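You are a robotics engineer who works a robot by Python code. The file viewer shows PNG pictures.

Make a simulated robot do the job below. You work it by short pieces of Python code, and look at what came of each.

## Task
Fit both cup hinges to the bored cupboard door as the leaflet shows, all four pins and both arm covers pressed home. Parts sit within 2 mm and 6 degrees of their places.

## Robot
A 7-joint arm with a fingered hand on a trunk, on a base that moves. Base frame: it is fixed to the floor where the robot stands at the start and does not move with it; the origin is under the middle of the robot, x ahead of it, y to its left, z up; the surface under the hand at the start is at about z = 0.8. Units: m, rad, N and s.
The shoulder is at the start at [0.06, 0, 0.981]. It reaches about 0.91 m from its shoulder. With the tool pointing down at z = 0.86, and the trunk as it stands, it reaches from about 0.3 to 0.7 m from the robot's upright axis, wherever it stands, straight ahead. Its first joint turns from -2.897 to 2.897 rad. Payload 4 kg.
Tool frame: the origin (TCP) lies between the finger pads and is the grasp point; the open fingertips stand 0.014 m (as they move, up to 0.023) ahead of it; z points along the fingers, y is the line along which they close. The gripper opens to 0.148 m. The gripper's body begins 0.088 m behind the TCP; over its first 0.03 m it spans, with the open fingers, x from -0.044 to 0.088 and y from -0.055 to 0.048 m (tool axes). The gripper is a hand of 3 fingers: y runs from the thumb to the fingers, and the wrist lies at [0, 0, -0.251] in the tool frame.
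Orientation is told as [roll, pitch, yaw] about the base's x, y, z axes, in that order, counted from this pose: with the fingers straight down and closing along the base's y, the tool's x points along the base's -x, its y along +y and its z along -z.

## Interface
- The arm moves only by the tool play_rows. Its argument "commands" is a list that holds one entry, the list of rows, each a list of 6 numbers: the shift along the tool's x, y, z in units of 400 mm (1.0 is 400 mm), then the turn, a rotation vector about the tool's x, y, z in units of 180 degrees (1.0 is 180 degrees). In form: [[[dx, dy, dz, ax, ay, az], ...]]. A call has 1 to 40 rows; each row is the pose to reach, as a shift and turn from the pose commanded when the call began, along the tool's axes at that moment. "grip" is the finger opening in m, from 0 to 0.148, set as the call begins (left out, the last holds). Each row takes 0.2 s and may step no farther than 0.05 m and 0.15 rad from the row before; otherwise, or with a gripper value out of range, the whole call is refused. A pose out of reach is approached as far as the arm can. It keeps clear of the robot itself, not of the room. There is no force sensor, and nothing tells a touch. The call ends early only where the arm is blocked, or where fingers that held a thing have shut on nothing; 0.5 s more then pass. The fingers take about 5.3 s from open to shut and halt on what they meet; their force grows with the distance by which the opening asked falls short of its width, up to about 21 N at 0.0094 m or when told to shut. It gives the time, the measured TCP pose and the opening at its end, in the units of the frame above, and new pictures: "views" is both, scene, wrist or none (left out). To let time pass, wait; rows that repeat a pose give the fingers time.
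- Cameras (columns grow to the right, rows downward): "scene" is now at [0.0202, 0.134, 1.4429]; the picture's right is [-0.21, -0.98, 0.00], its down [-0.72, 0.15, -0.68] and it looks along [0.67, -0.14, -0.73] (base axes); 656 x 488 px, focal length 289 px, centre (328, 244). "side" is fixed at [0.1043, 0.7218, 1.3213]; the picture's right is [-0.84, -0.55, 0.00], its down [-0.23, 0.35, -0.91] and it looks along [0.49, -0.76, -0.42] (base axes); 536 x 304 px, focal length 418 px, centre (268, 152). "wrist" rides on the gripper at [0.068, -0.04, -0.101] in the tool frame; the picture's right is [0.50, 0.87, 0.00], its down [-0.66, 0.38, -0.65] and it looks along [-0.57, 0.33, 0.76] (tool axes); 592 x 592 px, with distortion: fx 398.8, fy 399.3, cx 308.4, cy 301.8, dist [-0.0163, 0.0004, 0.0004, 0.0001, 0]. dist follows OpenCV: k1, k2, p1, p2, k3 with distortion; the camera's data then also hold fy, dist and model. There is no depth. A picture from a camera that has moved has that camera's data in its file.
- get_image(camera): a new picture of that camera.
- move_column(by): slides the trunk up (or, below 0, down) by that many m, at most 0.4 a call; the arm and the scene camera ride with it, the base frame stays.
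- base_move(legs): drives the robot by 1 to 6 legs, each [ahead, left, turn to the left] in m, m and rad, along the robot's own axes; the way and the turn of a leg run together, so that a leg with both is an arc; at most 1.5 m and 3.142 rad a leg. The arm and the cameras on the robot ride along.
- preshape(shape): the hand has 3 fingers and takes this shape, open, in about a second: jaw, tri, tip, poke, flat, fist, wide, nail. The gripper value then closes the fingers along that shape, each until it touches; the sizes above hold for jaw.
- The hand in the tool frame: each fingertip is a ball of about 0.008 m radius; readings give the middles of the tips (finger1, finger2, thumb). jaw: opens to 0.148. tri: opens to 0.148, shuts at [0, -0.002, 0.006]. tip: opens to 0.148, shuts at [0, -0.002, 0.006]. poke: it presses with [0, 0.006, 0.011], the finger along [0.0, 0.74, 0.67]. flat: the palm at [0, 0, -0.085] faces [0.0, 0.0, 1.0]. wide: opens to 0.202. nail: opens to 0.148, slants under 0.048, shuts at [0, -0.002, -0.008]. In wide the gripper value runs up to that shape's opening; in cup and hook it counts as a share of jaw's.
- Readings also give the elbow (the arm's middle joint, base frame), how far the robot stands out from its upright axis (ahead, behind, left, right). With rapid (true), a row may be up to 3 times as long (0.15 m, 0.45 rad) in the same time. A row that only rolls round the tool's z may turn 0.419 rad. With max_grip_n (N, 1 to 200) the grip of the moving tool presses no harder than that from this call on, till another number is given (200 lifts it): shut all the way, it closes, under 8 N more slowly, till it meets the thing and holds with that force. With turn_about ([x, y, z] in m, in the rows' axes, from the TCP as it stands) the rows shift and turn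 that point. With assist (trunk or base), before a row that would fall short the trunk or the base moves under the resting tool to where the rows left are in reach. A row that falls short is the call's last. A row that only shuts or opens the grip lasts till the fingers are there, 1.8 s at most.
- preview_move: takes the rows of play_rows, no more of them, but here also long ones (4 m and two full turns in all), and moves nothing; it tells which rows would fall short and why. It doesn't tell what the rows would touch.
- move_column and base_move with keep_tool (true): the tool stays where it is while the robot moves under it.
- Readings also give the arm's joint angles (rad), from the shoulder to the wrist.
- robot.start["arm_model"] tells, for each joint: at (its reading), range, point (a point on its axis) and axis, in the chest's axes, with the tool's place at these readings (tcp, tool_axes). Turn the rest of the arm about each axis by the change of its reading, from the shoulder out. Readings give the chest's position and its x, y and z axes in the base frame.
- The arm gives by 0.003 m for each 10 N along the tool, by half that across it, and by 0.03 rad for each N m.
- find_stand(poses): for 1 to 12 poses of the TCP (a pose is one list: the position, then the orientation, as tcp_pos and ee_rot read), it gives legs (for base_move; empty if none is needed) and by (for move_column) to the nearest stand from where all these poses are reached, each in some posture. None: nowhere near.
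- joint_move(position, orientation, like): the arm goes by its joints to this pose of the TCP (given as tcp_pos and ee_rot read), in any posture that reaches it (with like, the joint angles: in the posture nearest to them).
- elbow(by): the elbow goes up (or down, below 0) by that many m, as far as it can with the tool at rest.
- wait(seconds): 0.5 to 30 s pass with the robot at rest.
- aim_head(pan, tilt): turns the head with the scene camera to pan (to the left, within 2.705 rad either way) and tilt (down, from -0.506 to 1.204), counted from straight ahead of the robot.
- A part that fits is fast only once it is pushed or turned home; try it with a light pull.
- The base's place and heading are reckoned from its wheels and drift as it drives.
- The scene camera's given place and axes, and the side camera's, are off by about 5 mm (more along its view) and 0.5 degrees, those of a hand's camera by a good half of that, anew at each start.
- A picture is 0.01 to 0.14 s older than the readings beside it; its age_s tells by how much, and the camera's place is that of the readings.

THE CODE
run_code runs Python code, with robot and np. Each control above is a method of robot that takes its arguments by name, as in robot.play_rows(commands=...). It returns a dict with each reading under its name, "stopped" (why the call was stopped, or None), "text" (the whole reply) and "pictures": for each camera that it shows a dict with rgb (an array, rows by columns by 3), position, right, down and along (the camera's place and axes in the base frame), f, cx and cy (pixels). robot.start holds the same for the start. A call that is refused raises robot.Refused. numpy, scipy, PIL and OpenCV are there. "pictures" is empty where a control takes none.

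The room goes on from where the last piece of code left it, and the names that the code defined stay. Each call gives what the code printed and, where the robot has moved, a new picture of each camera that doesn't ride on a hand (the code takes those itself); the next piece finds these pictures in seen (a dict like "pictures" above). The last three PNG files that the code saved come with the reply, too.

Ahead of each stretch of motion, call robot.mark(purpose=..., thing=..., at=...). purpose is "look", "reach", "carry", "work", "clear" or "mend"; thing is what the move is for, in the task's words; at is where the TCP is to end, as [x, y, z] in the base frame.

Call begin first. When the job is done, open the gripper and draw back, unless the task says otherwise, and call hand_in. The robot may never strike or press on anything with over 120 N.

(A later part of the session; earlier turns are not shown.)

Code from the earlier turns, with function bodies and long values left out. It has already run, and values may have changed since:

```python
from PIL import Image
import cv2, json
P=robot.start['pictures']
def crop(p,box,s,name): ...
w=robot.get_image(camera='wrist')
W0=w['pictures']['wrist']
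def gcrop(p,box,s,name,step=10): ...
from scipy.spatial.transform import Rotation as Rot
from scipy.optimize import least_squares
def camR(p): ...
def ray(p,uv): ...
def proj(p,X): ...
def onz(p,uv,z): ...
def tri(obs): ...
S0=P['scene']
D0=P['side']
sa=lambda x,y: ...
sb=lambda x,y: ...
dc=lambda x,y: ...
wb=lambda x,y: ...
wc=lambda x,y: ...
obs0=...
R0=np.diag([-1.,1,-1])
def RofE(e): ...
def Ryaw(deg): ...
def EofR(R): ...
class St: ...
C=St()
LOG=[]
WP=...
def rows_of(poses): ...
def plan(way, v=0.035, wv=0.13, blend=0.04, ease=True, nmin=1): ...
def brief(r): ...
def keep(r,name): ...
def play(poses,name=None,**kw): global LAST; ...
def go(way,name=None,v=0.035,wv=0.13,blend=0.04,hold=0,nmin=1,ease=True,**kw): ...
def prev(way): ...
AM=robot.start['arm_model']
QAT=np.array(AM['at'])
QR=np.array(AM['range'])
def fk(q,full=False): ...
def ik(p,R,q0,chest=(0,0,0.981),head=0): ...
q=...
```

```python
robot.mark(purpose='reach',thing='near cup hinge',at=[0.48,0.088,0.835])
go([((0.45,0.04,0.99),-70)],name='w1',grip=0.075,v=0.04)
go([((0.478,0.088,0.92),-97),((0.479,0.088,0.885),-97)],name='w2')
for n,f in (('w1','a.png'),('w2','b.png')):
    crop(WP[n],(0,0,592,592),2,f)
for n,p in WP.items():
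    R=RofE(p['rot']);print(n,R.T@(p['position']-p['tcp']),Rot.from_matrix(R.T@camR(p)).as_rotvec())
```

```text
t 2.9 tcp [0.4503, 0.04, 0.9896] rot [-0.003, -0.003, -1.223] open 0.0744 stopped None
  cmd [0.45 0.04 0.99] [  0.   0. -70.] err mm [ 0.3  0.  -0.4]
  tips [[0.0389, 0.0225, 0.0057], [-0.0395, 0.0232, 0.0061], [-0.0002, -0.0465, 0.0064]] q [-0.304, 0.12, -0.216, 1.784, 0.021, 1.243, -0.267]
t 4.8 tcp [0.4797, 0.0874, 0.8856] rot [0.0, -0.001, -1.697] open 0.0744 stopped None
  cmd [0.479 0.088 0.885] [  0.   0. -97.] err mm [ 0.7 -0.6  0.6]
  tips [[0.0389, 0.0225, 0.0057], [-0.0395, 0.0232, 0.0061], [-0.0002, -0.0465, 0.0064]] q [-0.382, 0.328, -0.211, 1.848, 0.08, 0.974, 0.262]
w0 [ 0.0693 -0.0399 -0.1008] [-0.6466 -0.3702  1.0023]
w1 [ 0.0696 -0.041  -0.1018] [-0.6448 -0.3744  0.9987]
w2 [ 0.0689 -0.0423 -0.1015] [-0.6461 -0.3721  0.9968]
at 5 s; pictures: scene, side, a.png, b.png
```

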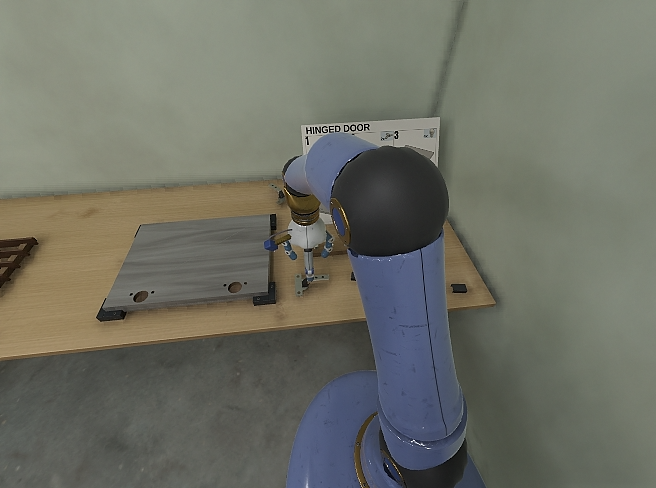

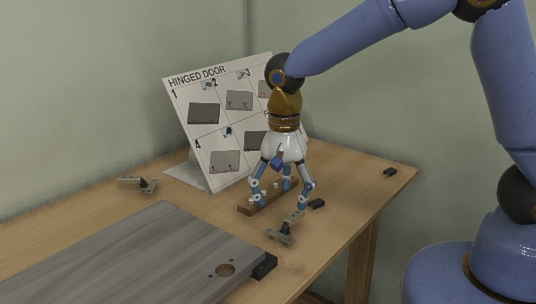

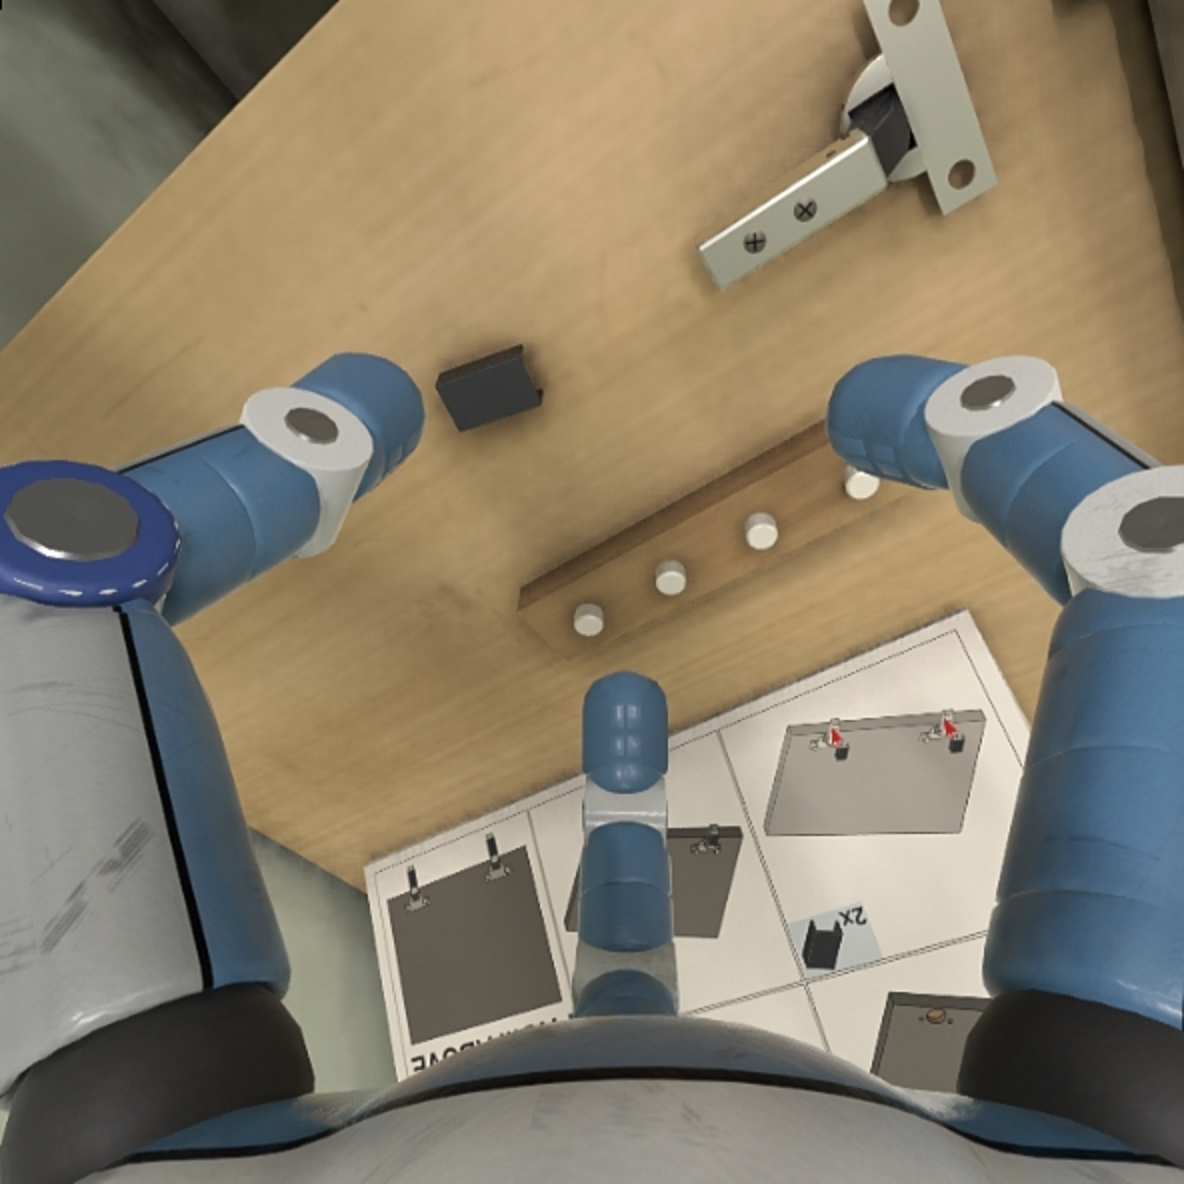

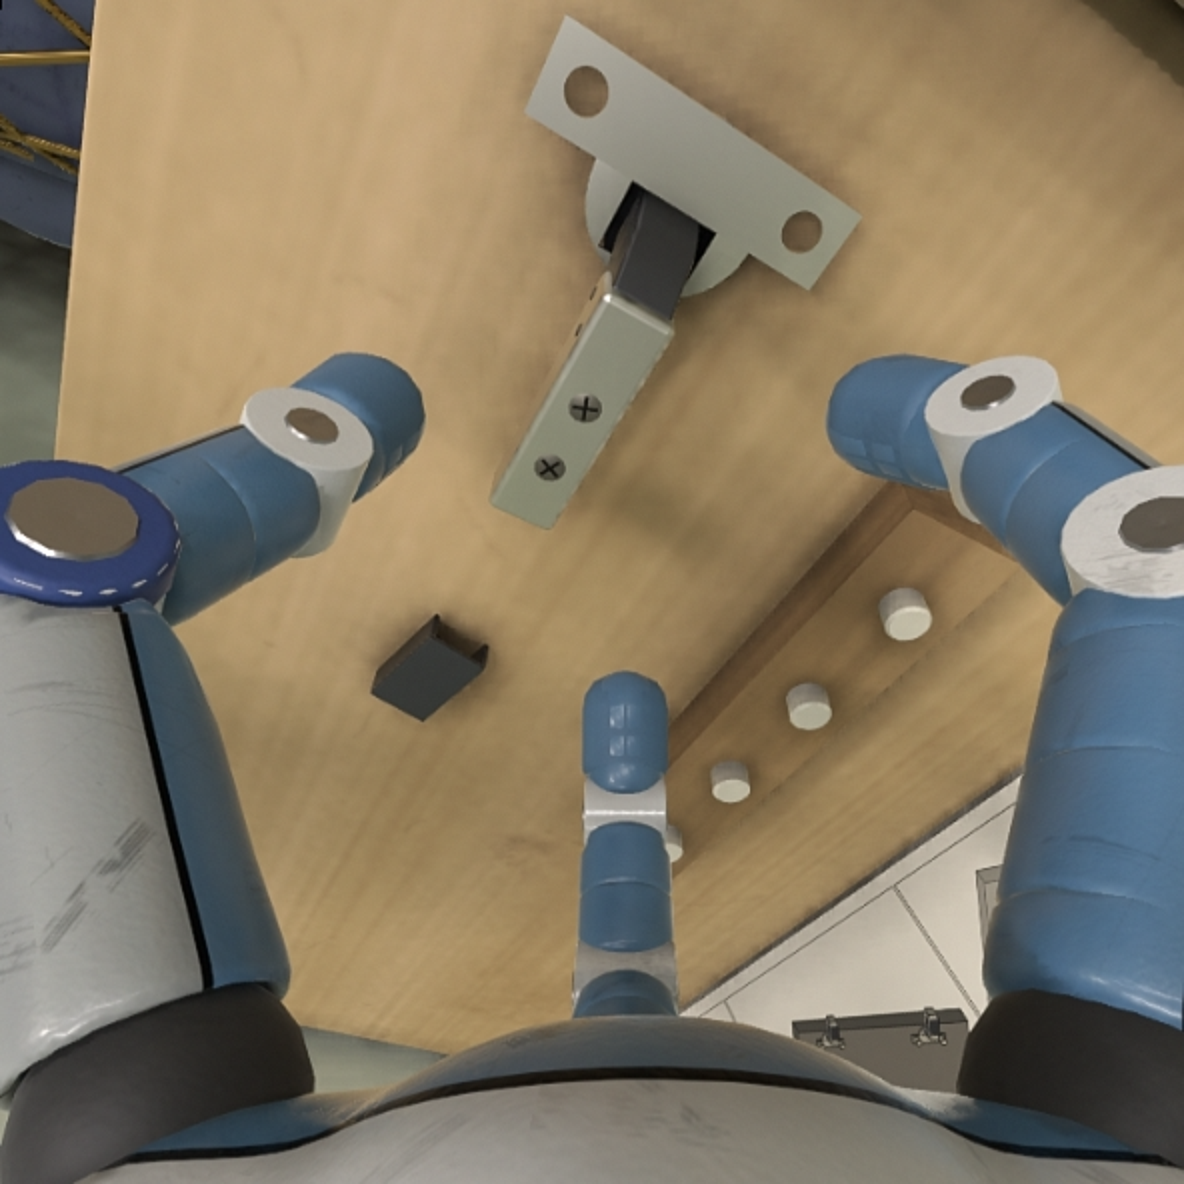

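```python
for n,p in WP.items():
    R=RofE(p['ce']);print(n,R.T@(p['position']-p['cp']),Rot.from_matrix(R.T@camR(p)).as_rotvec())
for i in range(3):
    r=robot.get_image(camera='wrist');p=r['pictures']['wrist'];print(p['position'],p['right'],p['down'],p['along'])
crop(WP['w2'],(230,0,450,280),4,'a.png')
crop(WP['w1'],(330,0,510,160),6,'b.png')
im=Image.fromarray(WP['w1']['rgb']).crop((170,340,510,530)).rotate(180).resize((1360,760),Image.BICUBIC); im.save('c.png')
```

```text
w0 [ 0.0694 -0.0394 -0.1009] [-0.6448 -0.3712  1.0019]
w1 [ 0.0698 -0.0404 -0.1013] [-0.6435 -0.3789  0.9983]
w2 [ 0.0687 -0.0413 -0.102 ] [-0.6461 -0.3744  1.0004]
[0.4465 0.1612 0.9867] [ 0.9203  0.3912 -0.001 ] [ 0.2961 -0.6951  0.6551] [ 0.2556 -0.6032 -0.7556]
[0.4465 0.1612 0.9867] [ 0.9203  0.3912 -0.001 ] [ 0.2961 -0.6951  0.6551] [ 0.2556 -0.6032 -0.7556]
[0.4465 0.1612 0.9867] [ 0.9203  0.3912 -0.001 ] [ 0.2961 -0.6951  0.6551] [ 0.2556 -0.6032 -0.7556]
at 5 s; pictures: a.png, b.png, c.png
```

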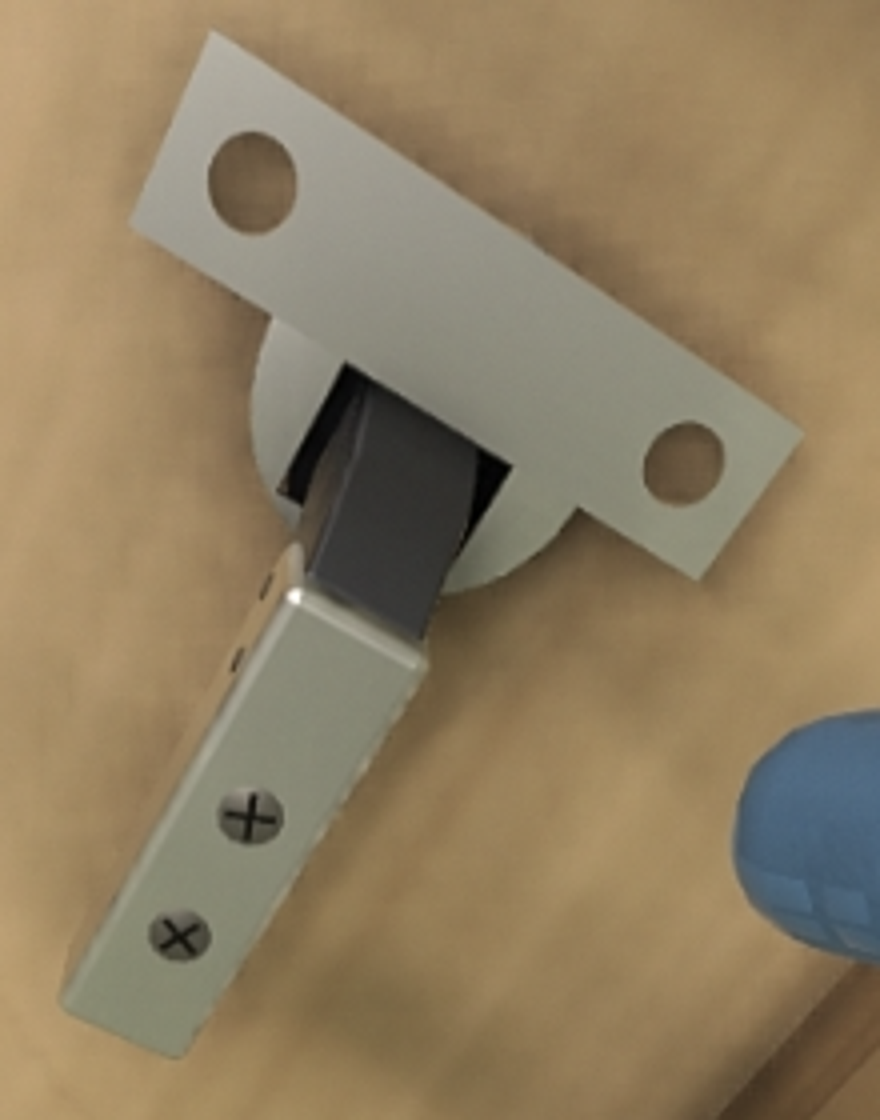

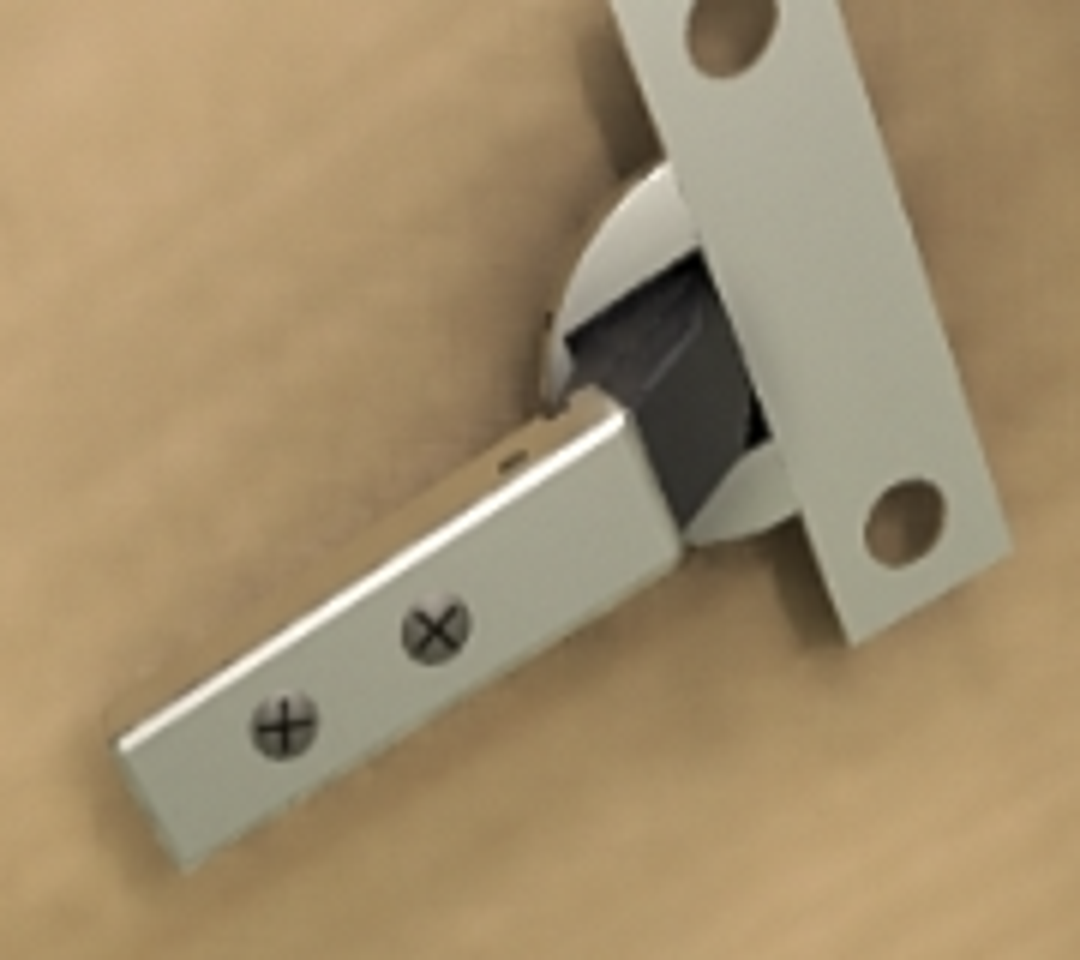

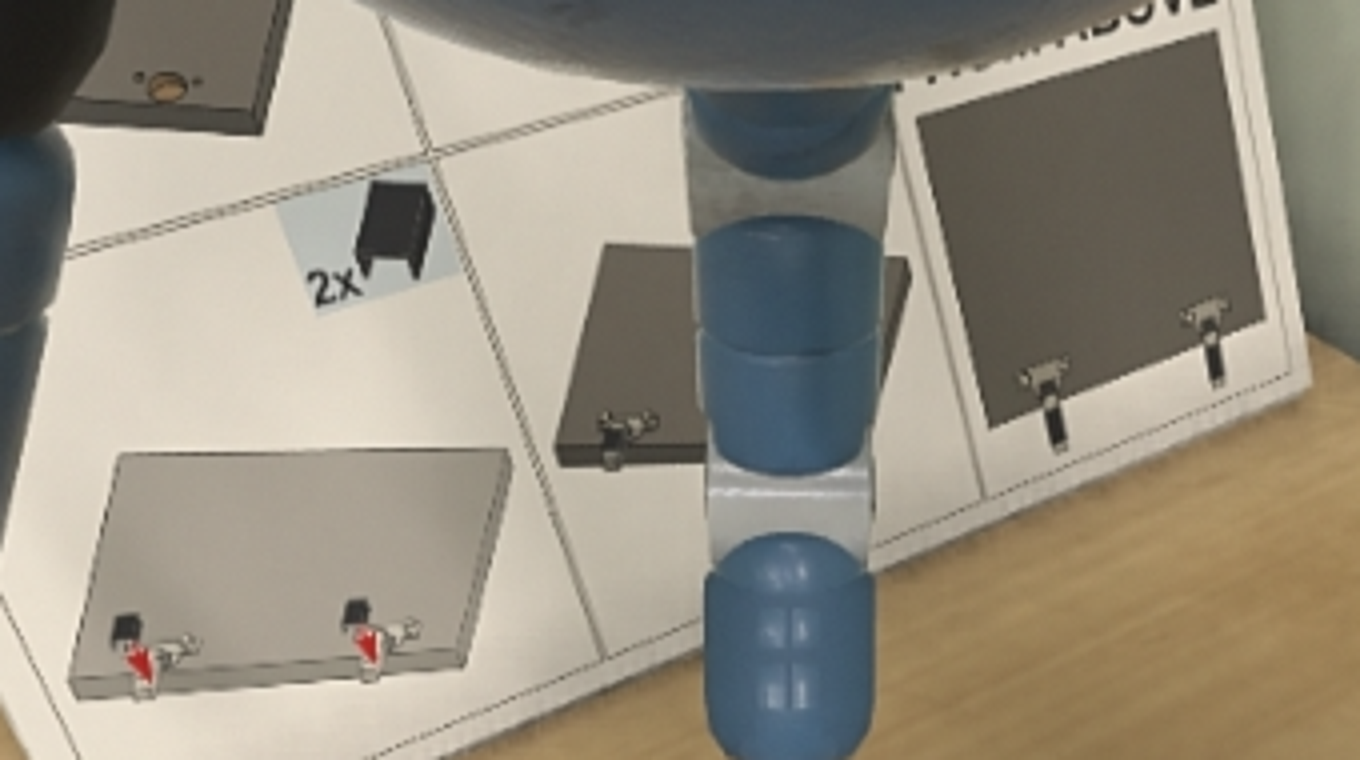

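```python
from scipy.ndimage import map_coordinates, gaussian_filter
from scipy.sparse import lil_matrix
HE0=np.array([0.0684,-0.0398,-0.1012,-0.6452,-0.3725,0.9997]); HE=np.zeros(6)
# pixel coordinates: edge based (pixel i spans i..i+1)
def toolpose(n):
    p=WP[n]; Rhe=Rot.from_rotvec(HE0[3:]).as_matrix()
    Ra=camR(p)@Rhe.T
    R=Rot.from_matrix([Ra,RofE(p['rot'])]).mean().as_matrix()
    t=(p['position']-R@HE0[:3]+p['tcp'])/2
    if np.linalg.norm(t-p['cp'])<0.002:
        t=(2*t+p['cp'])/3; R=Rot.from_matrix([R,R,RofE(p['ce'])]).mean().as_matrix()
    return t,R
def mkcam(p,t,R):
    q={k:p[k] for k in ('f','cx','cy','fy','dist','rgb') if k in p}
    q.update(position=t,right=R[:,0],down=R[:,1],along=R[:,2]);return q
DV={}; FX={'S0':S0,'D0':D0}; _tp={}
def tp(n,dv=None):
    if n not in _tp: _tp[n]=toolpose(n)
    t,R=_tp[n]; dv=DV.get(n,np.zeros(6)) if dv is None else dv
    return t+dv[:3],Rot.from_rotvec(dv[3:]).as_matrix()@R
def hecam(he=None):
    he=HE if he is None else he
    return HE0[:3]+he[:3],Rot.from_rotvec(HE0[3:]).as_matrix()@Rot.from_rotvec(he[3:]).as_matrix()
def cam(n,he=None,dv=None):
    if n in FX:
        dv=DV.get(n,np.zeros(6)) if dv is None else dv
        p=FX[n];return mkcam(p,p['position']+dv[:3],Rot.from_rotvec(dv[3:]).as_matrix()@camR(p))
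    t,R=tp(n,dv);a,B=hecam(he);return mkcam(WP[n],t+R@a,R@B)
def tcam(n,he=None): return mkcam(WP[n],*hecam(he))
def samp(img,uv,sig=0.6):
    f=img.astype(float)
    return np.stack([map_coordinates(gaussian_filter(f[...,c],sig),[uv[...,1]-.5,uv[...,0]-.5],order=3,mode='nearest') for c in range(3)],-1)
def edges(img,uv,nrm,rng=3):
    ts=np.arange(-rng,rng+.01,.1);S=samp(img,uv[:,None,:]+ts[None,:,None]*nrm[:,None,:])
    g=np.linalg.norm(np.gradient(S,axis=1),axis=2)*10;i=g.argmax(1)
    ok=(i>0)&(i<len(ts)-1)&(uv.min(1)>2)&(uv[:,0]<img.shape[1]-2)&(uv[:,1]<img.shape[0]-2)
    return uv+ts[i][:,None]*nrm,g.max(1)*ok
def fitcirc(c,uv,z,r,rng=3,arc=(0,360),gmin=4,fixr=False):
    X=onz(c,uv,z);th=np.radians(np.linspace(*arc,60,endpoint=False));D=np.c_[np.cos(th),np.sin(th),0*th]
    for it in range(3):
        u=proj(c,X+r*D);T=proj(c,X+r*D+1e-5*np.c_[-D[:,1],D[:,0],0*th])-u;n=np.c_[T[:,1],-T[:,0]];n/=np.linalg.norm(n,axis=1)[:,None]
        e,g=edges(c['rgb'],u,n,rng if it==0 else min(rng,1.5));E=np.array([onz(c,x,z) for x in e[g>gmin]])
        s=least_squares(lambda a:(np.linalg.norm(E[:,:2]-a[:2],axis=1)-(r if fixr else a[2]))*1e3,[X[0],X[1],r],loss='cauchy',f_scale=0.15,x_scale=1e-3)
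        X=np.r_[s.x[:2],z];r=r if fixr else s.x[2]
    return proj(c,X),X,r,np.median(abs(s.fun))
OB={}
def add(k,n,uv,s=0.4): OB.setdefault(k,{})[n]=(np.array(uv,float),s)
for k,o in obs0.items():
    for p,uv in o: add(k,'S0' if p is S0 else 'D0' if p is D0 else 'w0',uv)
a2=lambda x,y:(230+x/4,y/4); b1=lambda x,y:(330+x/6,y/6); h=lambda x,y:(x/2,y/2)
add('h1s1','w2',a2(251,817));add('h1s2','w2',a2(180,937));add('h1s1','w1',b1(436,630));add('h1s2','w1',b1(285,726))
add('h1cA','w2',a2(212,29));add('h1cB','w2',a2(805,432));add('h1cC','w2',a2(699,581));add('h1cD','w2',a2(129,224))
add('h1cB','w1',b1(1013,549));add('h1cC','w1',b1(853,647))
add('h1cA','w0',wc(1010,325),.6);add('h1cD','w0',wc(920,254),.6);add('h1cB','w0',wc(492,678),.6);add('h1cC','w0',wc(402,615),.6)
for k,n,uv,z,r in [('h1holeNear','w2',a2(253,183),.81,.0038),('h1holeFar','w2',a2(684,463),.81,.0038),('h1holeFar','w1',b1(905,523),.81,.0038),('h1holeNear','w1',b1(732,25),.81,.0038)]:
    o=fitcirc(cam(n),uv,z,r);print(k,n,uv,o);add(k,n,o[0],.3)
def sheet(items,name,half=22,s=8,cols=4):
    from PIL import ImageDraw
    W=2*half*s;rows=(len(items)+cols-1)//cols;im=Image.new('RGB',(W*min(cols,len(items)),W*rows))
    for i,(img,uv,pts) in enumerate(items):
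        x0,y0=int(uv[0])-half,int(uv[1])-half
        t=Image.fromarray(img).crop((x0,y0,x0+2*half,y0+2*half)).resize((W,W),Image.BICUBIC);d=ImageDraw.Draw(t)
        for p in pts: X,Y=(p[0]-x0)*s,(p[1]-y0)*s;d.ellipse([X-1,Y-1,X+1,Y+1],fill=(255,0,0))
        d.text((2,2),f'{x0},{y0}',fill=(255,255,0));im.paste(t,(i%cols*W,i//cols*W))
    im.save(name)
def circ(X,r,n=24):
    th=np.linspace(0,2*np.pi,n,endpoint=False);return np.array(X)+r*np.c_[np.cos(th),np.sin(th),0*th]
its=[]
for k,n,uv in [('pin1','w2',h(907,622)),('pin2','w2',h(810,714)),('pin3','w2',h(732,789)),('pin1','w1',h(861,484)),('pin2','w1',h(762,535)),('pin3','w1',h(671,581)),('pin4','w1',h(589,623))]:
    o=fitcirc(cam(n),uv,.8235,.0055,rng=2);print(k,n,uv,o);add(k,n,o[0],.4);its.append((WP[n]['rgb'],uv,proj(cam(n),circ(o[1],o[2]))))
sheet(its,'a.png',20,8)
sheet([(WP['w0']['rgb'],(384,274),[]),(WP['w1']['rgb'],(245,194),[]),(WP['w2']['rgb'],(215,334),[]),(WP['w0']['rgb'],(214,80),[])],'b.png',36,8,2)
crop(WP['w2'],(100,150,540,420),3,'c.png')
```

```text
h1holeNear w2 (293.25, 45.75) (array([293.1691,  46.0039]), array([0.4519, 0.1355, 0.81  ]), np.float64(0.004208098575834269), np.float64(0.03187322366645078))
h1holeFar w2 (401.0, 115.75) (array([400.9666, 116.2662]), array([0.5028, 0.1297, 0.81  ]), np.float64(0.004202424923277802), np.float64(0.035781700004936315))
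h1holeFar w1 (480.83333333333337, 87.16666666666667) (array([480.8111,  87.2899]), array([0.5066, 0.135 , 0.81  ]), np.float64(0.004195917559667961), np.float64(0.02963511271401745))
h1holeNear w1 (452.0, 4.166666666666667) (array([451.7859,   4.2069]), array([0.4554, 0.1409, 0.81  ]), np.float64(0.004184313299407409), np.float64(0.04526472090209035))
pin1 w2 (453.5, 311.0) (array([454.1502, 311.8312]), array([0.5798, 0.0555, 0.8235]), np.float64(0.006338193541014171), np.float64(0.06335611897168893))
pin2 w2 (405.0, 357.0) (array([405.4615, 357.9773]), array([0.5756, 0.012 , 0.8235]), np.float64(0.006381580381264586), np.float64(0.060368363523036206))
pin3 w2 (366.0, 394.5) (array([365.7243, 395.5043]), array([ 0.5713, -0.0315,  0.8235]), np.float64(0.00638917971298095), np.float64(0.09744069626460702))
pin1 w1 (430.5, 242.0) (array([431.3072, 242.5396]), array([0.5806, 0.0555, 0.8235]), np.float64(0.006375890932833242), np.float64(0.09021674001239138))
pin2 w1 (381.0, 267.5) (array([381.1381, 268.202 ]), array([0.5763, 0.0114, 0.8235]), np.float64(0.006380407867546059), np.float64(0.09722776485440472))
pin3 w1 (335.5, 290.5) (array([335.556 , 291.5438]), array([ 0.572 , -0.0327,  0.8235]), np.float64(0.0064440147114943), np.float64(0.0903983169491477))
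pin4 w1 (294.5, 311.5) (array([294.3631, 312.7681]), array([ 0.5679, -0.0767,  0.8235]), np.float64(0.0063460960682936406), np.float64(0.11281638954627236))
at 5 s; pictures: a.png, b.png, c.png
```

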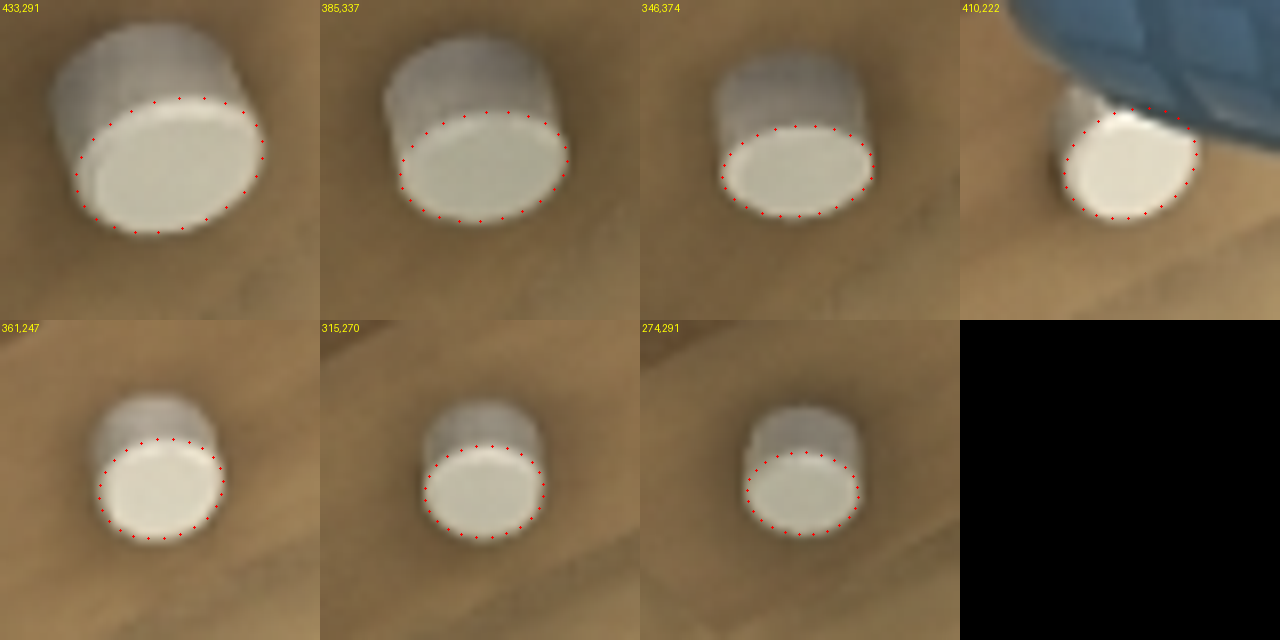

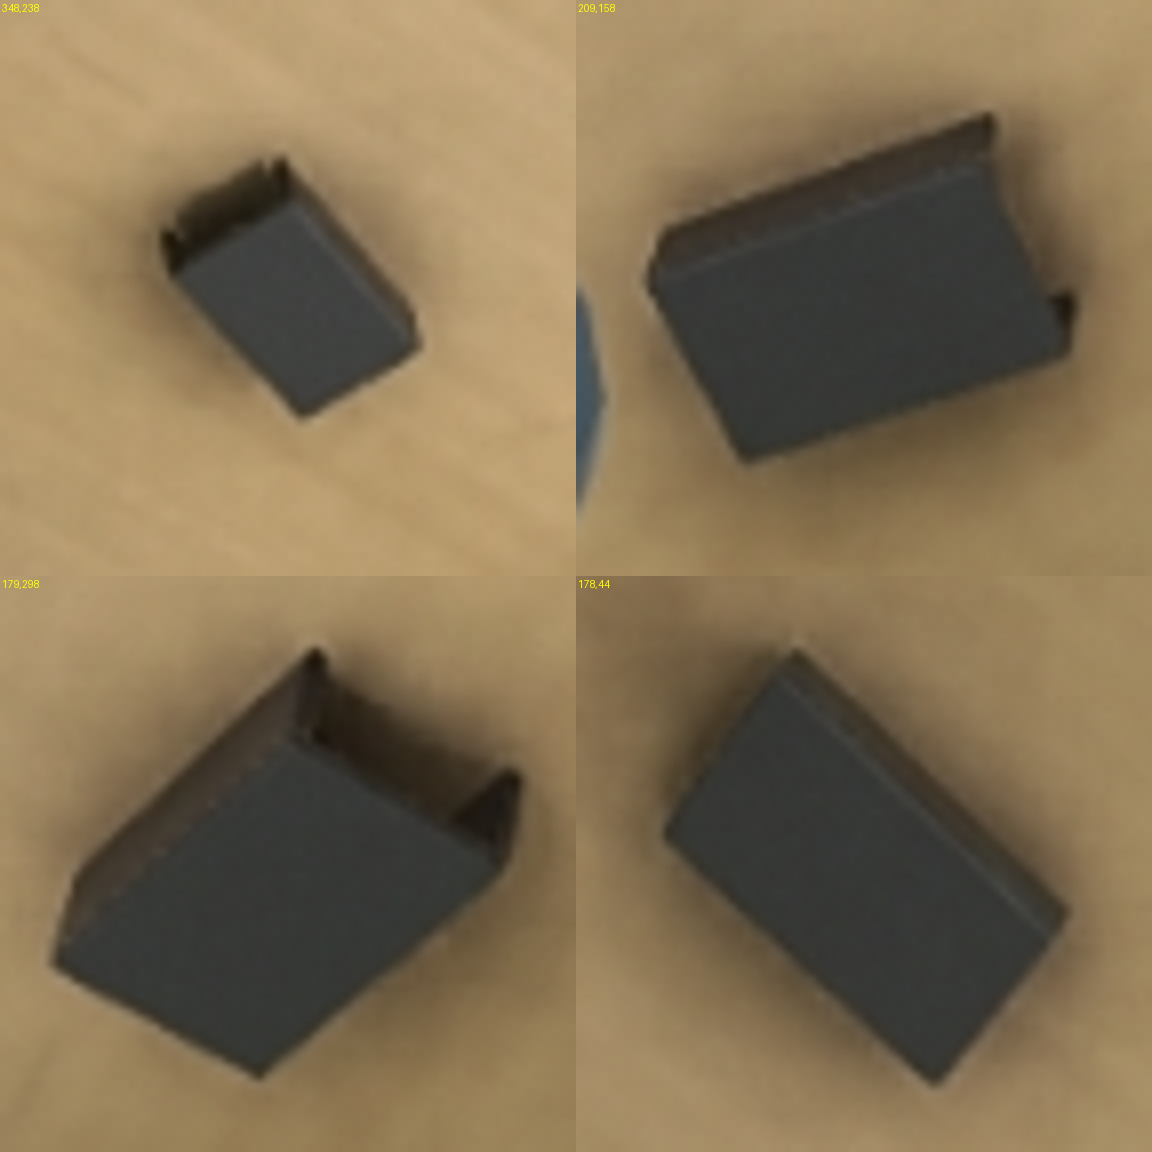

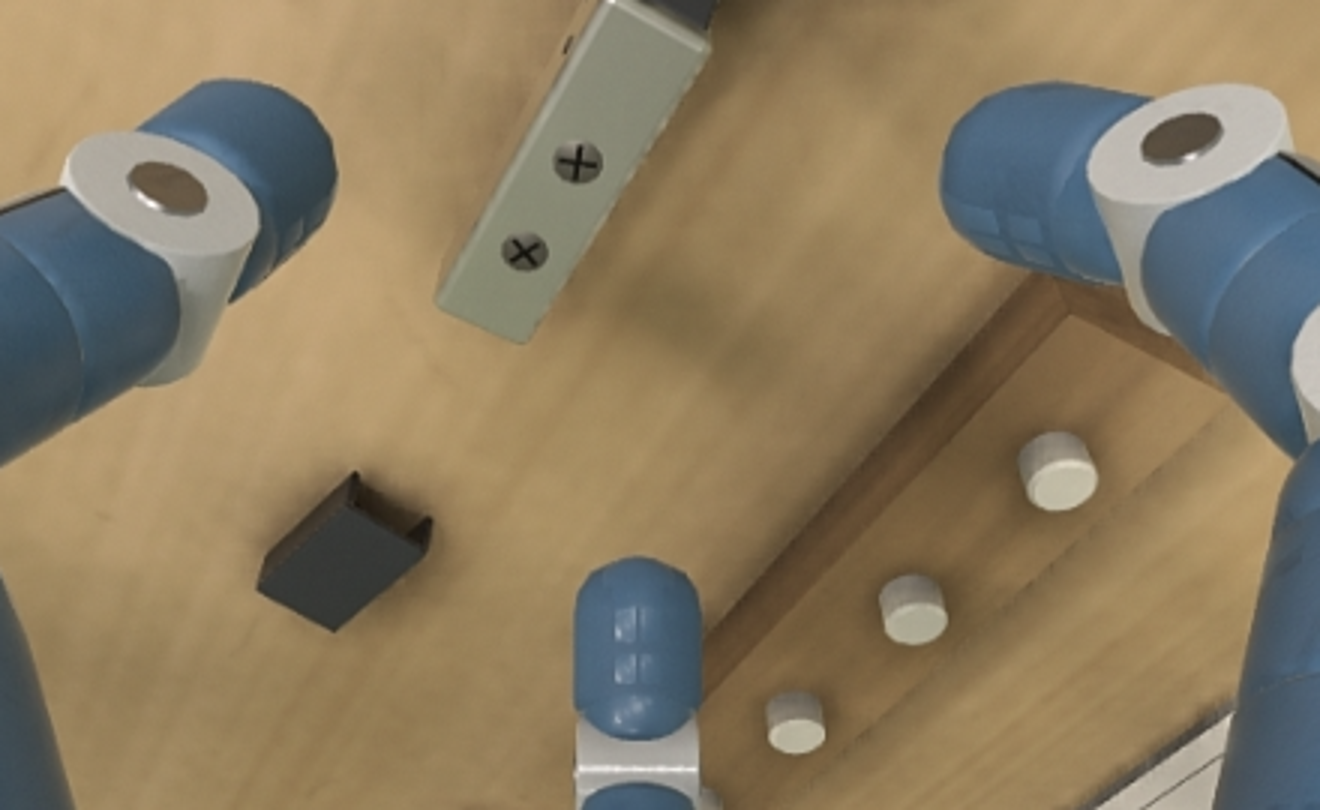

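```python
t0=lambda x,y:(348+x/8,238+y/8);t1=lambda x,y:(209+(x-576)/8,158+y/8);t2=lambda x,y:(179+x/8,298+(y-576)/8)
# cover 1 top corners: NL near-left, NR near-right, FL, FR
for k,a,b,c in [('c1FR',t0(171,275),t1(745,466),t2(260,1082)),('c1FL',t0(302,421),t1(1072,355),t2(503,873)),('c1NR',t0(296,199),t1(646,284),t2(50,963)),('c1NL',t0(425,347),t1(986,160),t2(293,732))]:
    add(k,'w0',a,.6);add(k,'w1',b,.6);add(k,'w2',c,.6)
add('c1NLb','w1',t1(991,111),.6);add('c1NLb','w2',t2(315,645),.6);add('c1NLb','w0',t0(412,302),.8)
add('c1FLb','w1',t1(1078,299),.6);add('c1FLb','w2',t2(524,777),.6)
add('c1NRb','w1',t1(661,230),.6);add('c1NRb','w2',t2(77,871),.6);add('c1NRb','w0',t0(284,155),.6)
l0=lambda x,y:(350-x/4,560-y/4);l1=lambda x,y:(510-x/4,530-y/4)
for k,a,b in [('l_cross',l0(467,396),l1(431,155)),('l_faL',l0(728,872),l1(988,430)),('l_faTL',l0(851,604),l1(917,120)),('l_d5L',l0(397,631),l1(558,467)),('l_d5T',l0(532,520),l1(605,243)),('l_div1',l0(336,764),l1(605,659)),('l_div2',l0(682,915),l1(984,498)),('l_d4R',l0(259,694),l1(465,666)),('l_d1',l0(381,321),l1(263,136))]:
    add(k,'w0',a,.5);add(k,'w1',b,.5)
add('l_d5L','w2',h(964,1009),.7);add('l_div1','w2',h(895,887),.7)
ls=lambda x,y:(290+x/7,105+y/7);ld=lambda x,y:(150+x/6,40+y/6)
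add('l_faL','S0',ls(741,735),.5);add('l_faTL','S0',ls(743,543),.5);add('l_faL','D0',ld(777,636),.5);add('l_faTL','D0',ld(709,466),.5)
add('l_faR','w1',l1(1266,320),.5);add('l_faTR','w1',l1(1217,29),.5);add('l_faR','S0',ls(987,714),.5);add('l_faTR','S0',ls(996,524),.5);add('l_faR','D0',ld(911,567),.5);add('l_faTR','D0',ld(849,408),.5)
for k in ('pin1','pin2','pin3','pin4'):
    o=fitcirc(cam('w0'),OB[k]['w0'][0],.8235,.0064,rng=1.5);print(OB[k]['w0'][0],o[0],o[2]);add(k,'w0',o[0],.4)
rr=0.0456
TIP=[((0,-rr,.006),(184,204.3)),((rr*.866,rr/2,.006),(445.3,209.3)),((-rr*.866,rr/2,.006),(312.7,356.7))]
LEVEL=[['pin1','pin2','pin3','pin4'],['h1holeFar','h1holeNear','h1cA','h1cB','h1cC','h1cD']]
PT={}; DIST=[]
def BA(tipw=3.0,verbose=True,show=None):
    global HE
    keys=[k for k in OB if len(OB[k])>=2];views=sorted({n for k in keys for n in OB[k]})
    x0=np.r_[HE,np.concatenate([DV.get(n,np.zeros(6)) for n in views]),np.concatenate([tri([(cam(n),o[0]) for n,o in OB[k].items()])[0] for k in keys])]
    nv=len(views);ix={k:i for i,k in enumerate(keys)}
    per={n:([ix[k] for k in keys if n in OB[k]],np.array([OB[k][n][0] for k in keys if n in OB[k]]),np.array([OB[k][n][1] for k in keys if n in OB[k]])) for n in views}
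    def f(x):
        he=x[:6];X=x[6+6*nv:].reshape(-1,3);r=[he/np.r_[[.003]*3,[.005]*3]]
        for i,n in enumerate(views):
            dv=x[6+6*i:12+6*i];r.append(dv/(np.r_[[.006]*3,[.009]*3] if n in FX else np.r_[[.0004]*3,[.0013]*3]))
            I,U,s=per[n];r.append(((proj(cam(n,he,dv),X[I])-U)/s[:,None]).ravel())
        for Xt,uv in TIP: r.append((proj(tcam('w2',he),Xt)-uv)/tipw)
        for g in LEVEL:
            z=X[[ix[k] for k in g if k in ix],2]
            if len(z): r.append((z-z.mean())/0.0001)
        for a,b,d in DIST:
            if a in ix and b in ix: r.append([(np.linalg.norm(X[ix[a]]-X[ix[b]])-d)/0.0001])
        return np.concatenate(r)
    s=least_squares(f,x0,x_scale=1e-3,loss='soft_l1',f_scale=2)
    HE=s.x[:6];cov=np.linalg.inv(s.jac.T@s.jac);sd=np.sqrt(np.diag(cov))
    print('cost',s.cost,len(s.fun),len(x0),'HE',HE*1e3,'sd',sd[:6]*1e3)
    for i,n in enumerate(views):
        DV[n]=s.x[6+6*i:12+6*i]
        if verbose: print(n,np.round(DV[n]*1e3,1))
    for k in keys:
        PT[k]=s.x[6+6*nv:].reshape(-1,3)[ix[k]]
        if verbose and (show is None or k.startswith(show)): print(k,PT[k],np.round(sd[6+6*nv:].reshape(-1,3)[ix[k]]*1e3,1),{n:round(float(np.linalg.norm(proj(cam(n),PT[k])-o[0])),1) for n,o in OB[k].items()})
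    print('tips',[np.round(proj(tcam('w2'),Xt)-uv,1) for Xt,uv in TIP])
BA(100,False)
BA(3)
```

```text
[388.6667 368.6667] [388.8279 368.893 ] 0.006197709809297519
[364.4444 356.2222] [364.263  356.4726] 0.0063075419652116205
[338.     343.1111] [338.2282 343.3098] 0.006256146260348221
[309.7778 328.8889] [310.0521 329.2312] 0.006379830786643088
cost 116.27207027123262 278 147 HE [  8.0056  -4.3896   0.1252 -14.7101  -0.1458  -2.2624] sd [1.3638 1.3107 2.6834 2.3288 2.8142 3.0449]
tips [array([-2.5, 25.2]), array([-9.3, 21. ]), array([-4.5, 13.1])]
cost 126.7645037961693 278 147 HE [  3.268   -3.3205  -4.0269 -12.6235   0.7081  -4.035 ] sd [0.9959 0.809  1.4174 2.2531 2.2939 2.7974]
D0 [ -0.2 -10.1   4.   -2.   10.9   8.2]
S0 [ 1.8  1.1 -1.6 -1.3  0.7  4.3]
w0 [-0.1  0.  -0.   0.7  1.9  1.4]
w1 [-0.7 -0.8 -1.2 -1.2 -1.4  1.9]
w2 [  1.2   0.8   1.3  -0.4   1.5 -12.3]
pin1 [0.5793 0.0556 0.8286] [0.9 0.9 1.5] {'S0': 0.4, 'D0': 0.9, 'w0': 0.2, 'w2': 1.4, 'w1': 1.7}
pin2 [0.5752 0.0111 0.8286] [0.8 0.8 1.5] {'S0': 0.3, 'D0': 0.6, 'w0': 0.1, 'w2': 1.1, 'w1': 1.1}
pin3 [ 0.5711 -0.0336  0.8286] [0.8 0.8 1.5] {'S0': 0.1, 'D0': 0.7, 'w0': 0.2, 'w2': 0.6, 'w1': 0.6}
pin4 [ 0.5671 -0.0783  0.8286] [0.8 0.8 1.5] {'S0': 0.3, 'D0': 0.5, 'w0': 0.1, 'w1': 0.1}
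h1holeFar [0.5014 0.1325 0.8186] [0.9 1.  1.6] {'S0': 0.3, 'D0': 1.0, 'w0': 0.5, 'w2': 0.4, 'w1': 0.8}
h1holeNear [0.4513 0.1385 0.8185] [0.9 1.  1.6] {'S0': 0.4, 'D0': 1.0, 'w0': 0.5, 'w2': 0.2, 'w1': 0.3}
h1s1 [0.4711 0.0897 0.8418] [0.8 0.9 1.5] {'S0': 0.0, 'D0': 0.1, 'w0': 0.9, 'w2': 0.8, 'w1': 0.9}
h1s2 [0.4692 0.0732 0.8418] [0.8 0.9 1.5] {'S0': 0.2, 'D0': 0.1, 'w0': 1.4, 'w2': 1.0, 'w1': 1.0}
h2s1 [0.8736 0.1451 0.8357] [4.  2.2 3.5] {'S0': 0.1, 'D0': 0.1}
h2s2 [0.8867 0.1549 0.8363] [4.2 2.3 3.6] {'S0': 0.0, 'D0': 0.0}
dR_r [0.4794 0.2529 0.838 ] [1.8 1.6 2.3] {'S0': 0.1, 'D0': 0.1}
dR_l [0.4845 0.3039 0.8368] [2.  1.7 2.5] {'S0': 0.1, 'D0': 0.0}
dR_c [0.4724 0.2791 0.8372] [1.8 1.7 2.4] {'S0': 0.1, 'D0': 0.0}
door_nr [0.4438 0.1987 0.8366] [1.5 1.5 2.1] {'S0': 0.1, 'D0': 0.0}
door_fr [0.7335 0.1749 0.8351] [3.  1.8 2.9] {'S0': 0.2, 'D0': 0.1}
h1cA [0.4437 0.1482 0.8186] [0.9 1.  1.6] {'w2': 0.1, 'w0': 0.9}
h1cB [0.511  0.1402 0.8186] [0.9 1.  1.6] {'w2': 0.6, 'w1': 1.2, 'w0': 1.2}
h1cC [0.5091 0.1229 0.8186] [0.9 1.  1.6] {'w2': 0.5, 'w1': 1.2, 'w0': 0.6}
h1cD [0.4416 0.1311 0.8186] [0.9 1.  1.6] {'w2': 0.1, 'w0': 1.1}
c1FR [ 0.466  -0.0584  0.813 ] [0.7 0.8 1.6] {'w0': 0.4, 'w1': 0.4, 'w2': 0.2}
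c1FL [ 0.4781 -0.0251  0.8128] [0.7 0.8 1.6] {'w0': 0.3, 'w1': 0.4, 'w2': 0.3}
c1NR [ 0.4463 -0.0511  0.8125] [0.8 0.9 1.6] {'w0': 0.7, 'w1': 1.0, 'w2': 0.5}
c1NL [ 0.4587 -0.0178  0.8115] [0.8 0.9 1.6] {'w0': 0.9, 'w1': 0.9, 'w2': 0.5}
c1NLb [ 0.4586 -0.0184  0.8006] [0.8 0.9 1.7] {'w1': 0.8, 'w2': 0.5, 'w0': 1.2}
c1FLb [ 0.4785 -0.0262  0.8002] [0.8 1.2 2. ] {'w1': 0.5, 'w2': 0.4}
c1NRb [ 0.4461 -0.0513  0.8018] [0.8 0.9 1.6] {'w1': 0.8, 'w2': 0.5, 'w0': 0.5}
l_cross [ 0.7467 -0.0908  0.9265] [1.5 1.1 1.8] {'w0': 0.0, 'w1': 0.0}
l_faL [ 0.6785 -0.2257  0.8311] [1.3 1.  1.9] {'w0': 0.3, 'w1': 0.2, 'S0': 0.2, 'D0': 0.3}
l_faTL [ 0.7215 -0.2297  0.9078] [1.4 1.1 1.8] {'w0': 0.1, 'w1': 0.1, 'S0': 0.1, 'D0': 0.2}
l_d5L [ 0.7058 -0.0919  0.8594] [1.2 1.  1.7] {'w0': 0.1, 'w1': 0.3, 'w2': 0.4}
l_d5T [ 0.7271 -0.1259  0.9013] [1.4 1.  1.8] {'w0': 0.2, 'w1': 0.2}
l_div1 [ 0.6805 -0.0846  0.815 ] [1.2 1.  1.8] {'w0': 0.4, 'w1': 0.4, 'w2': 0.3}
l_div2 [ 0.6696 -0.2173  0.8151] [1.4 1.  2. ] {'w0': 0.3, 'w1': 0.3}
l_d4R [ 0.6901 -0.0477  0.8256] [1.4 1.  1.9] {'w0': 0.4, 'w1': 0.3}
l_d1 [ 0.7561 -0.0536  0.9382] [1.6 1.1 1.8] {'w0': 0.7, 'w1': 0.4}
l_faR [ 0.6702 -0.3457  0.8302] [3.1 4.2 3.3] {'w1': 0.3, 'S0': 0.2, 'D0': 0.7}
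l_faTR [ 0.7119 -0.3469  0.9087] [3.2 3.9 2.6] {'w1': 0.3, 'S0': 0.2, 'D0': 0.8}
tips [array([2.1, 5.8]), array([-5. ,  2.2]), array([-1.5, -0.7])]
at 5 s; pictures: none, as the robot has not moved
```

```python
r=robot.get_image(camera='wrist');p=r['pictures']['wrist'];print({k:v for k,v in p.items() if k!='rgb'})
c=cam('w2');c['rgb']=p['rgb']
print(fitcirc(c,OB['h1holeFar']['w2'][0],.81,.0042)[0],OB['h1holeFar']['w2'][0],fitcirc(c,OB['pin1']['w2'][0],.8235,.0064,rng=2)[0],OB['pin1']['w2'][0])
IN=np.zeros(5)
def BAi(tipw,ins,ps=(.0004,.0013),fixed=True):
    keys=[k for k in OB if len([n for n in OB[k] if fixed or n not in FX])>=2];views=sorted({n for k in keys for n in OB[k] if fixed or n not in FX})
    x0=np.r_[HE,np.concatenate([DV.get(n,np.zeros(6)) for n in views]),np.concatenate([PT[k] for k in keys]),np.zeros(5)]
    nv=len(views);ix={k:i for i,k in enumerate(keys)}
    per={n:([ix[k] for k in keys if n in OB[k]],np.array([OB[k][n][0] for k in keys if n in OB[k]]),np.array([OB[k][n][1] for k in keys if n in OB[k]])) for n in views}
    def adj(c,i):
        c['f']+=i[0]*1e3;c['fy']+=(i[0]+i[1])*1e3;c['cx']+=i[2]*1e3;c['cy']+=i[3]*1e3;c['dist']=c['dist']+[i[4]*10,0,0,0,0];return c
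    def f(x):
        he=x[:6];X=x[6+6*nv:-5].reshape(-1,3);r=[he/np.r_[[.003]*3,[.005]*3],x[-5:]/ins]
        for i,n in enumerate(views):
            dv=x[6+6*i:12+6*i];r.append(dv/(np.r_[[.006]*3,[.009]*3] if n in FX else np.r_[[ps[0]]*3,[ps[1]]*3]))
            c=cam(n,he,dv)
            if n not in FX: adj(c,x[-5:])
            I,U,s=per[n];r.append(((proj(c,X[I])-U)/s[:,None]).ravel())
        for Xt,uv in TIP: r.append((proj(adj(tcam('w2',he),x[-5:]),Xt)-uv)/tipw)
        for g in LEVEL:
            z=X[[ix[k] for k in g if k in ix],2];r.append((z-z.mean())/0.0001)
        return np.concatenate(r)
    s=least_squares(f,x0,x_scale=1e-3,loss='soft_l1',f_scale=2)
    print('cost',round(s.cost,1),'HE',np.round(s.x[:6]*1e3,1),'in',np.round(s.x[-5:]*1e3,1));print(np.round(s.x[6:6+6*nv].reshape(-1,6)*1e3,1))
    X=s.x[6+6*nv:-5].reshape(-1,3);print({k:X[ix[k]] for k in ('pin1','pin4','h1holeFar','h1holeNear','h1cA','h1cD','h1s1','h1s2','c1NLb')})
BAi(3,np.array([.02,.005,.02,.02,.005]))
BAi(3,np.ones(5)*1e-5,ps=(.005,.02))
BAi(3,np.ones(5)*1e-5,fixed=False)
```

```text
{'position': array([0.4465, 0.1612, 0.9867]), 'right': array([ 0.9203,  0.3912, -0.001 ]), 'down': array([ 0.2961, -0.6951,  0.6551]), 'along': array([ 0.2556, -0.6032, -0.7556]), 'f': 398.8, 'cx': 308.4, 'cy': 301.8, 'fy': 399.3, 'dist': array([-0.0163,  0.0004,  0.0004,  0.0001,  0.    ]), 'model': 'radial', 'age_s': 0.096}
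Traceback (most recent call last):
  File "code11", line 4, in <module>
    print(fitcirc(c,OB['h1holeFar']['w2'][0],.81,.0042)[0],OB['h1holeFar']['w2'][0],fitcirc(c,OB['pin1']['w2'][0],.8235,.0064,rng=2)[0],OB['pin1']['w2'][0])
          ~~~~~~~^^^^^^^^^^^^^^^^^^^^^^^^^^^^^^^^^^^^^^
  File "code9", line 44, in fitcirc
    s=least_squares(lambda a:(np.linalg.norm(E[:,:2]-a[:2],axis=1)-(r if fixr else a[2]))*1e3,[X[0],X[1],r],loss='cauchy',f_scale=0.15,x_scale=1e-3)
  File "code9", line 44, in <lambda>
    s=least_squares(lambda a:(np.linalg.norm(E[:,:2]-a[:2],axis=1)-(r if fixr else a[2]))*1e3,[X[0],X[1],r],loss='cauchy',f_scale=0.15,x_scale=1e-3)
                                             ~^^^^^^
IndexError: too many indices for array: array is 1-dimensional, but 2 were indexed
at 5 s; pictures: none, as the robot has not moved
```

```python
Image.fromarray(np.hstack([WP['w2']['rgb'],p['rgb']])).save('a.png')
d=np.abs(p['rgb'].astype(int)-WP['w2']['rgb']).astype(float);Image.fromarray(np.clip(d*4,0,255).astype('uint8')).save('b.png')
p3=robot.get_image(camera='wrist')['pictures']['wrist']
print(d.mean(),np.abs(p['rgb'].astype(int)-p3['rgb']).mean(),WP['w2']['age_s'],WP['w1']['age_s'],WP['w2']['position'])
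```

```text
6.61318138239591 10.194511656927197 0.098 0.116 [0.4464 0.1612 0.987 ]
at 5 s; pictures: a.png, b.png
```

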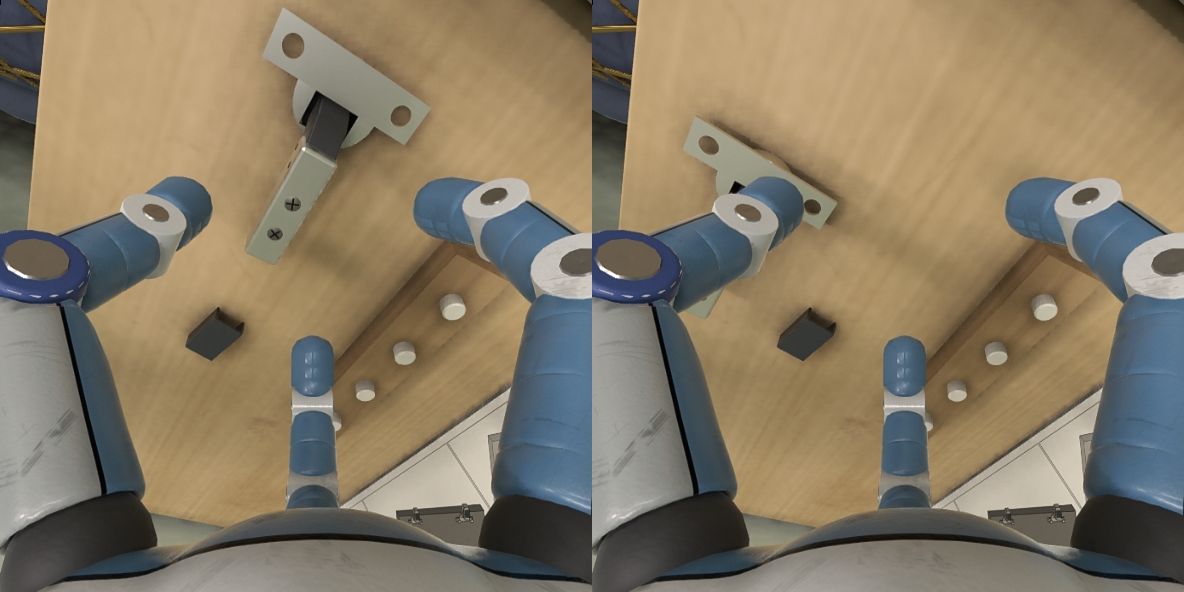

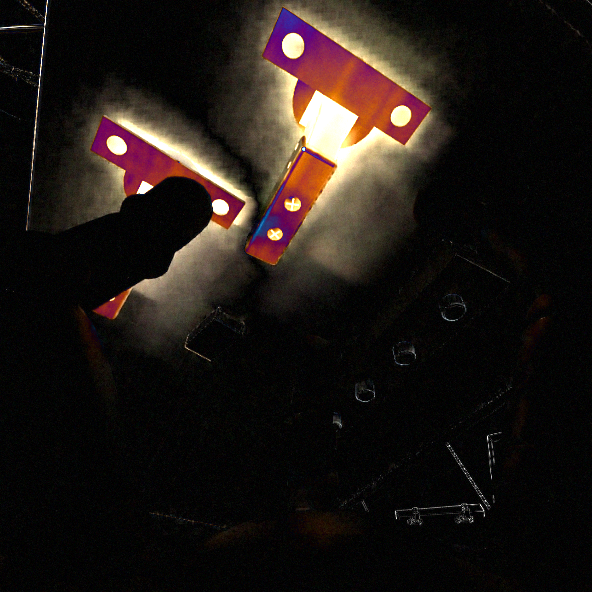

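```python
ims=[]
for i in range(2):
    r=robot.get_image(camera='wrist');ims.append(r['pictures']['wrist']['rgb']);print({k:v for k,v in r.items() if k!='pictures'})
Image.fromarray(np.hstack([p3['rgb'],ims[1]])).save('a.png')
print(np.abs(ims[0].astype(int)-ims[1]).mean())
S1=robot.get_image(camera='scene')['pictures']['scene'];D1=robot.get_image(camera='side')['pictures']['side']
crop(S1,(80,150,500,350),3,'b.png');crop(D1,(90,120,430,304),4,'c.png')
```

```text
{'stopped': None, 'text': 'taken', 'taken': ''}
{'stopped': None, 'text': 'taken', 'taken': ''}
3.8293757228512297
at 5 s; pictures: a.png, b.png, c.png
```

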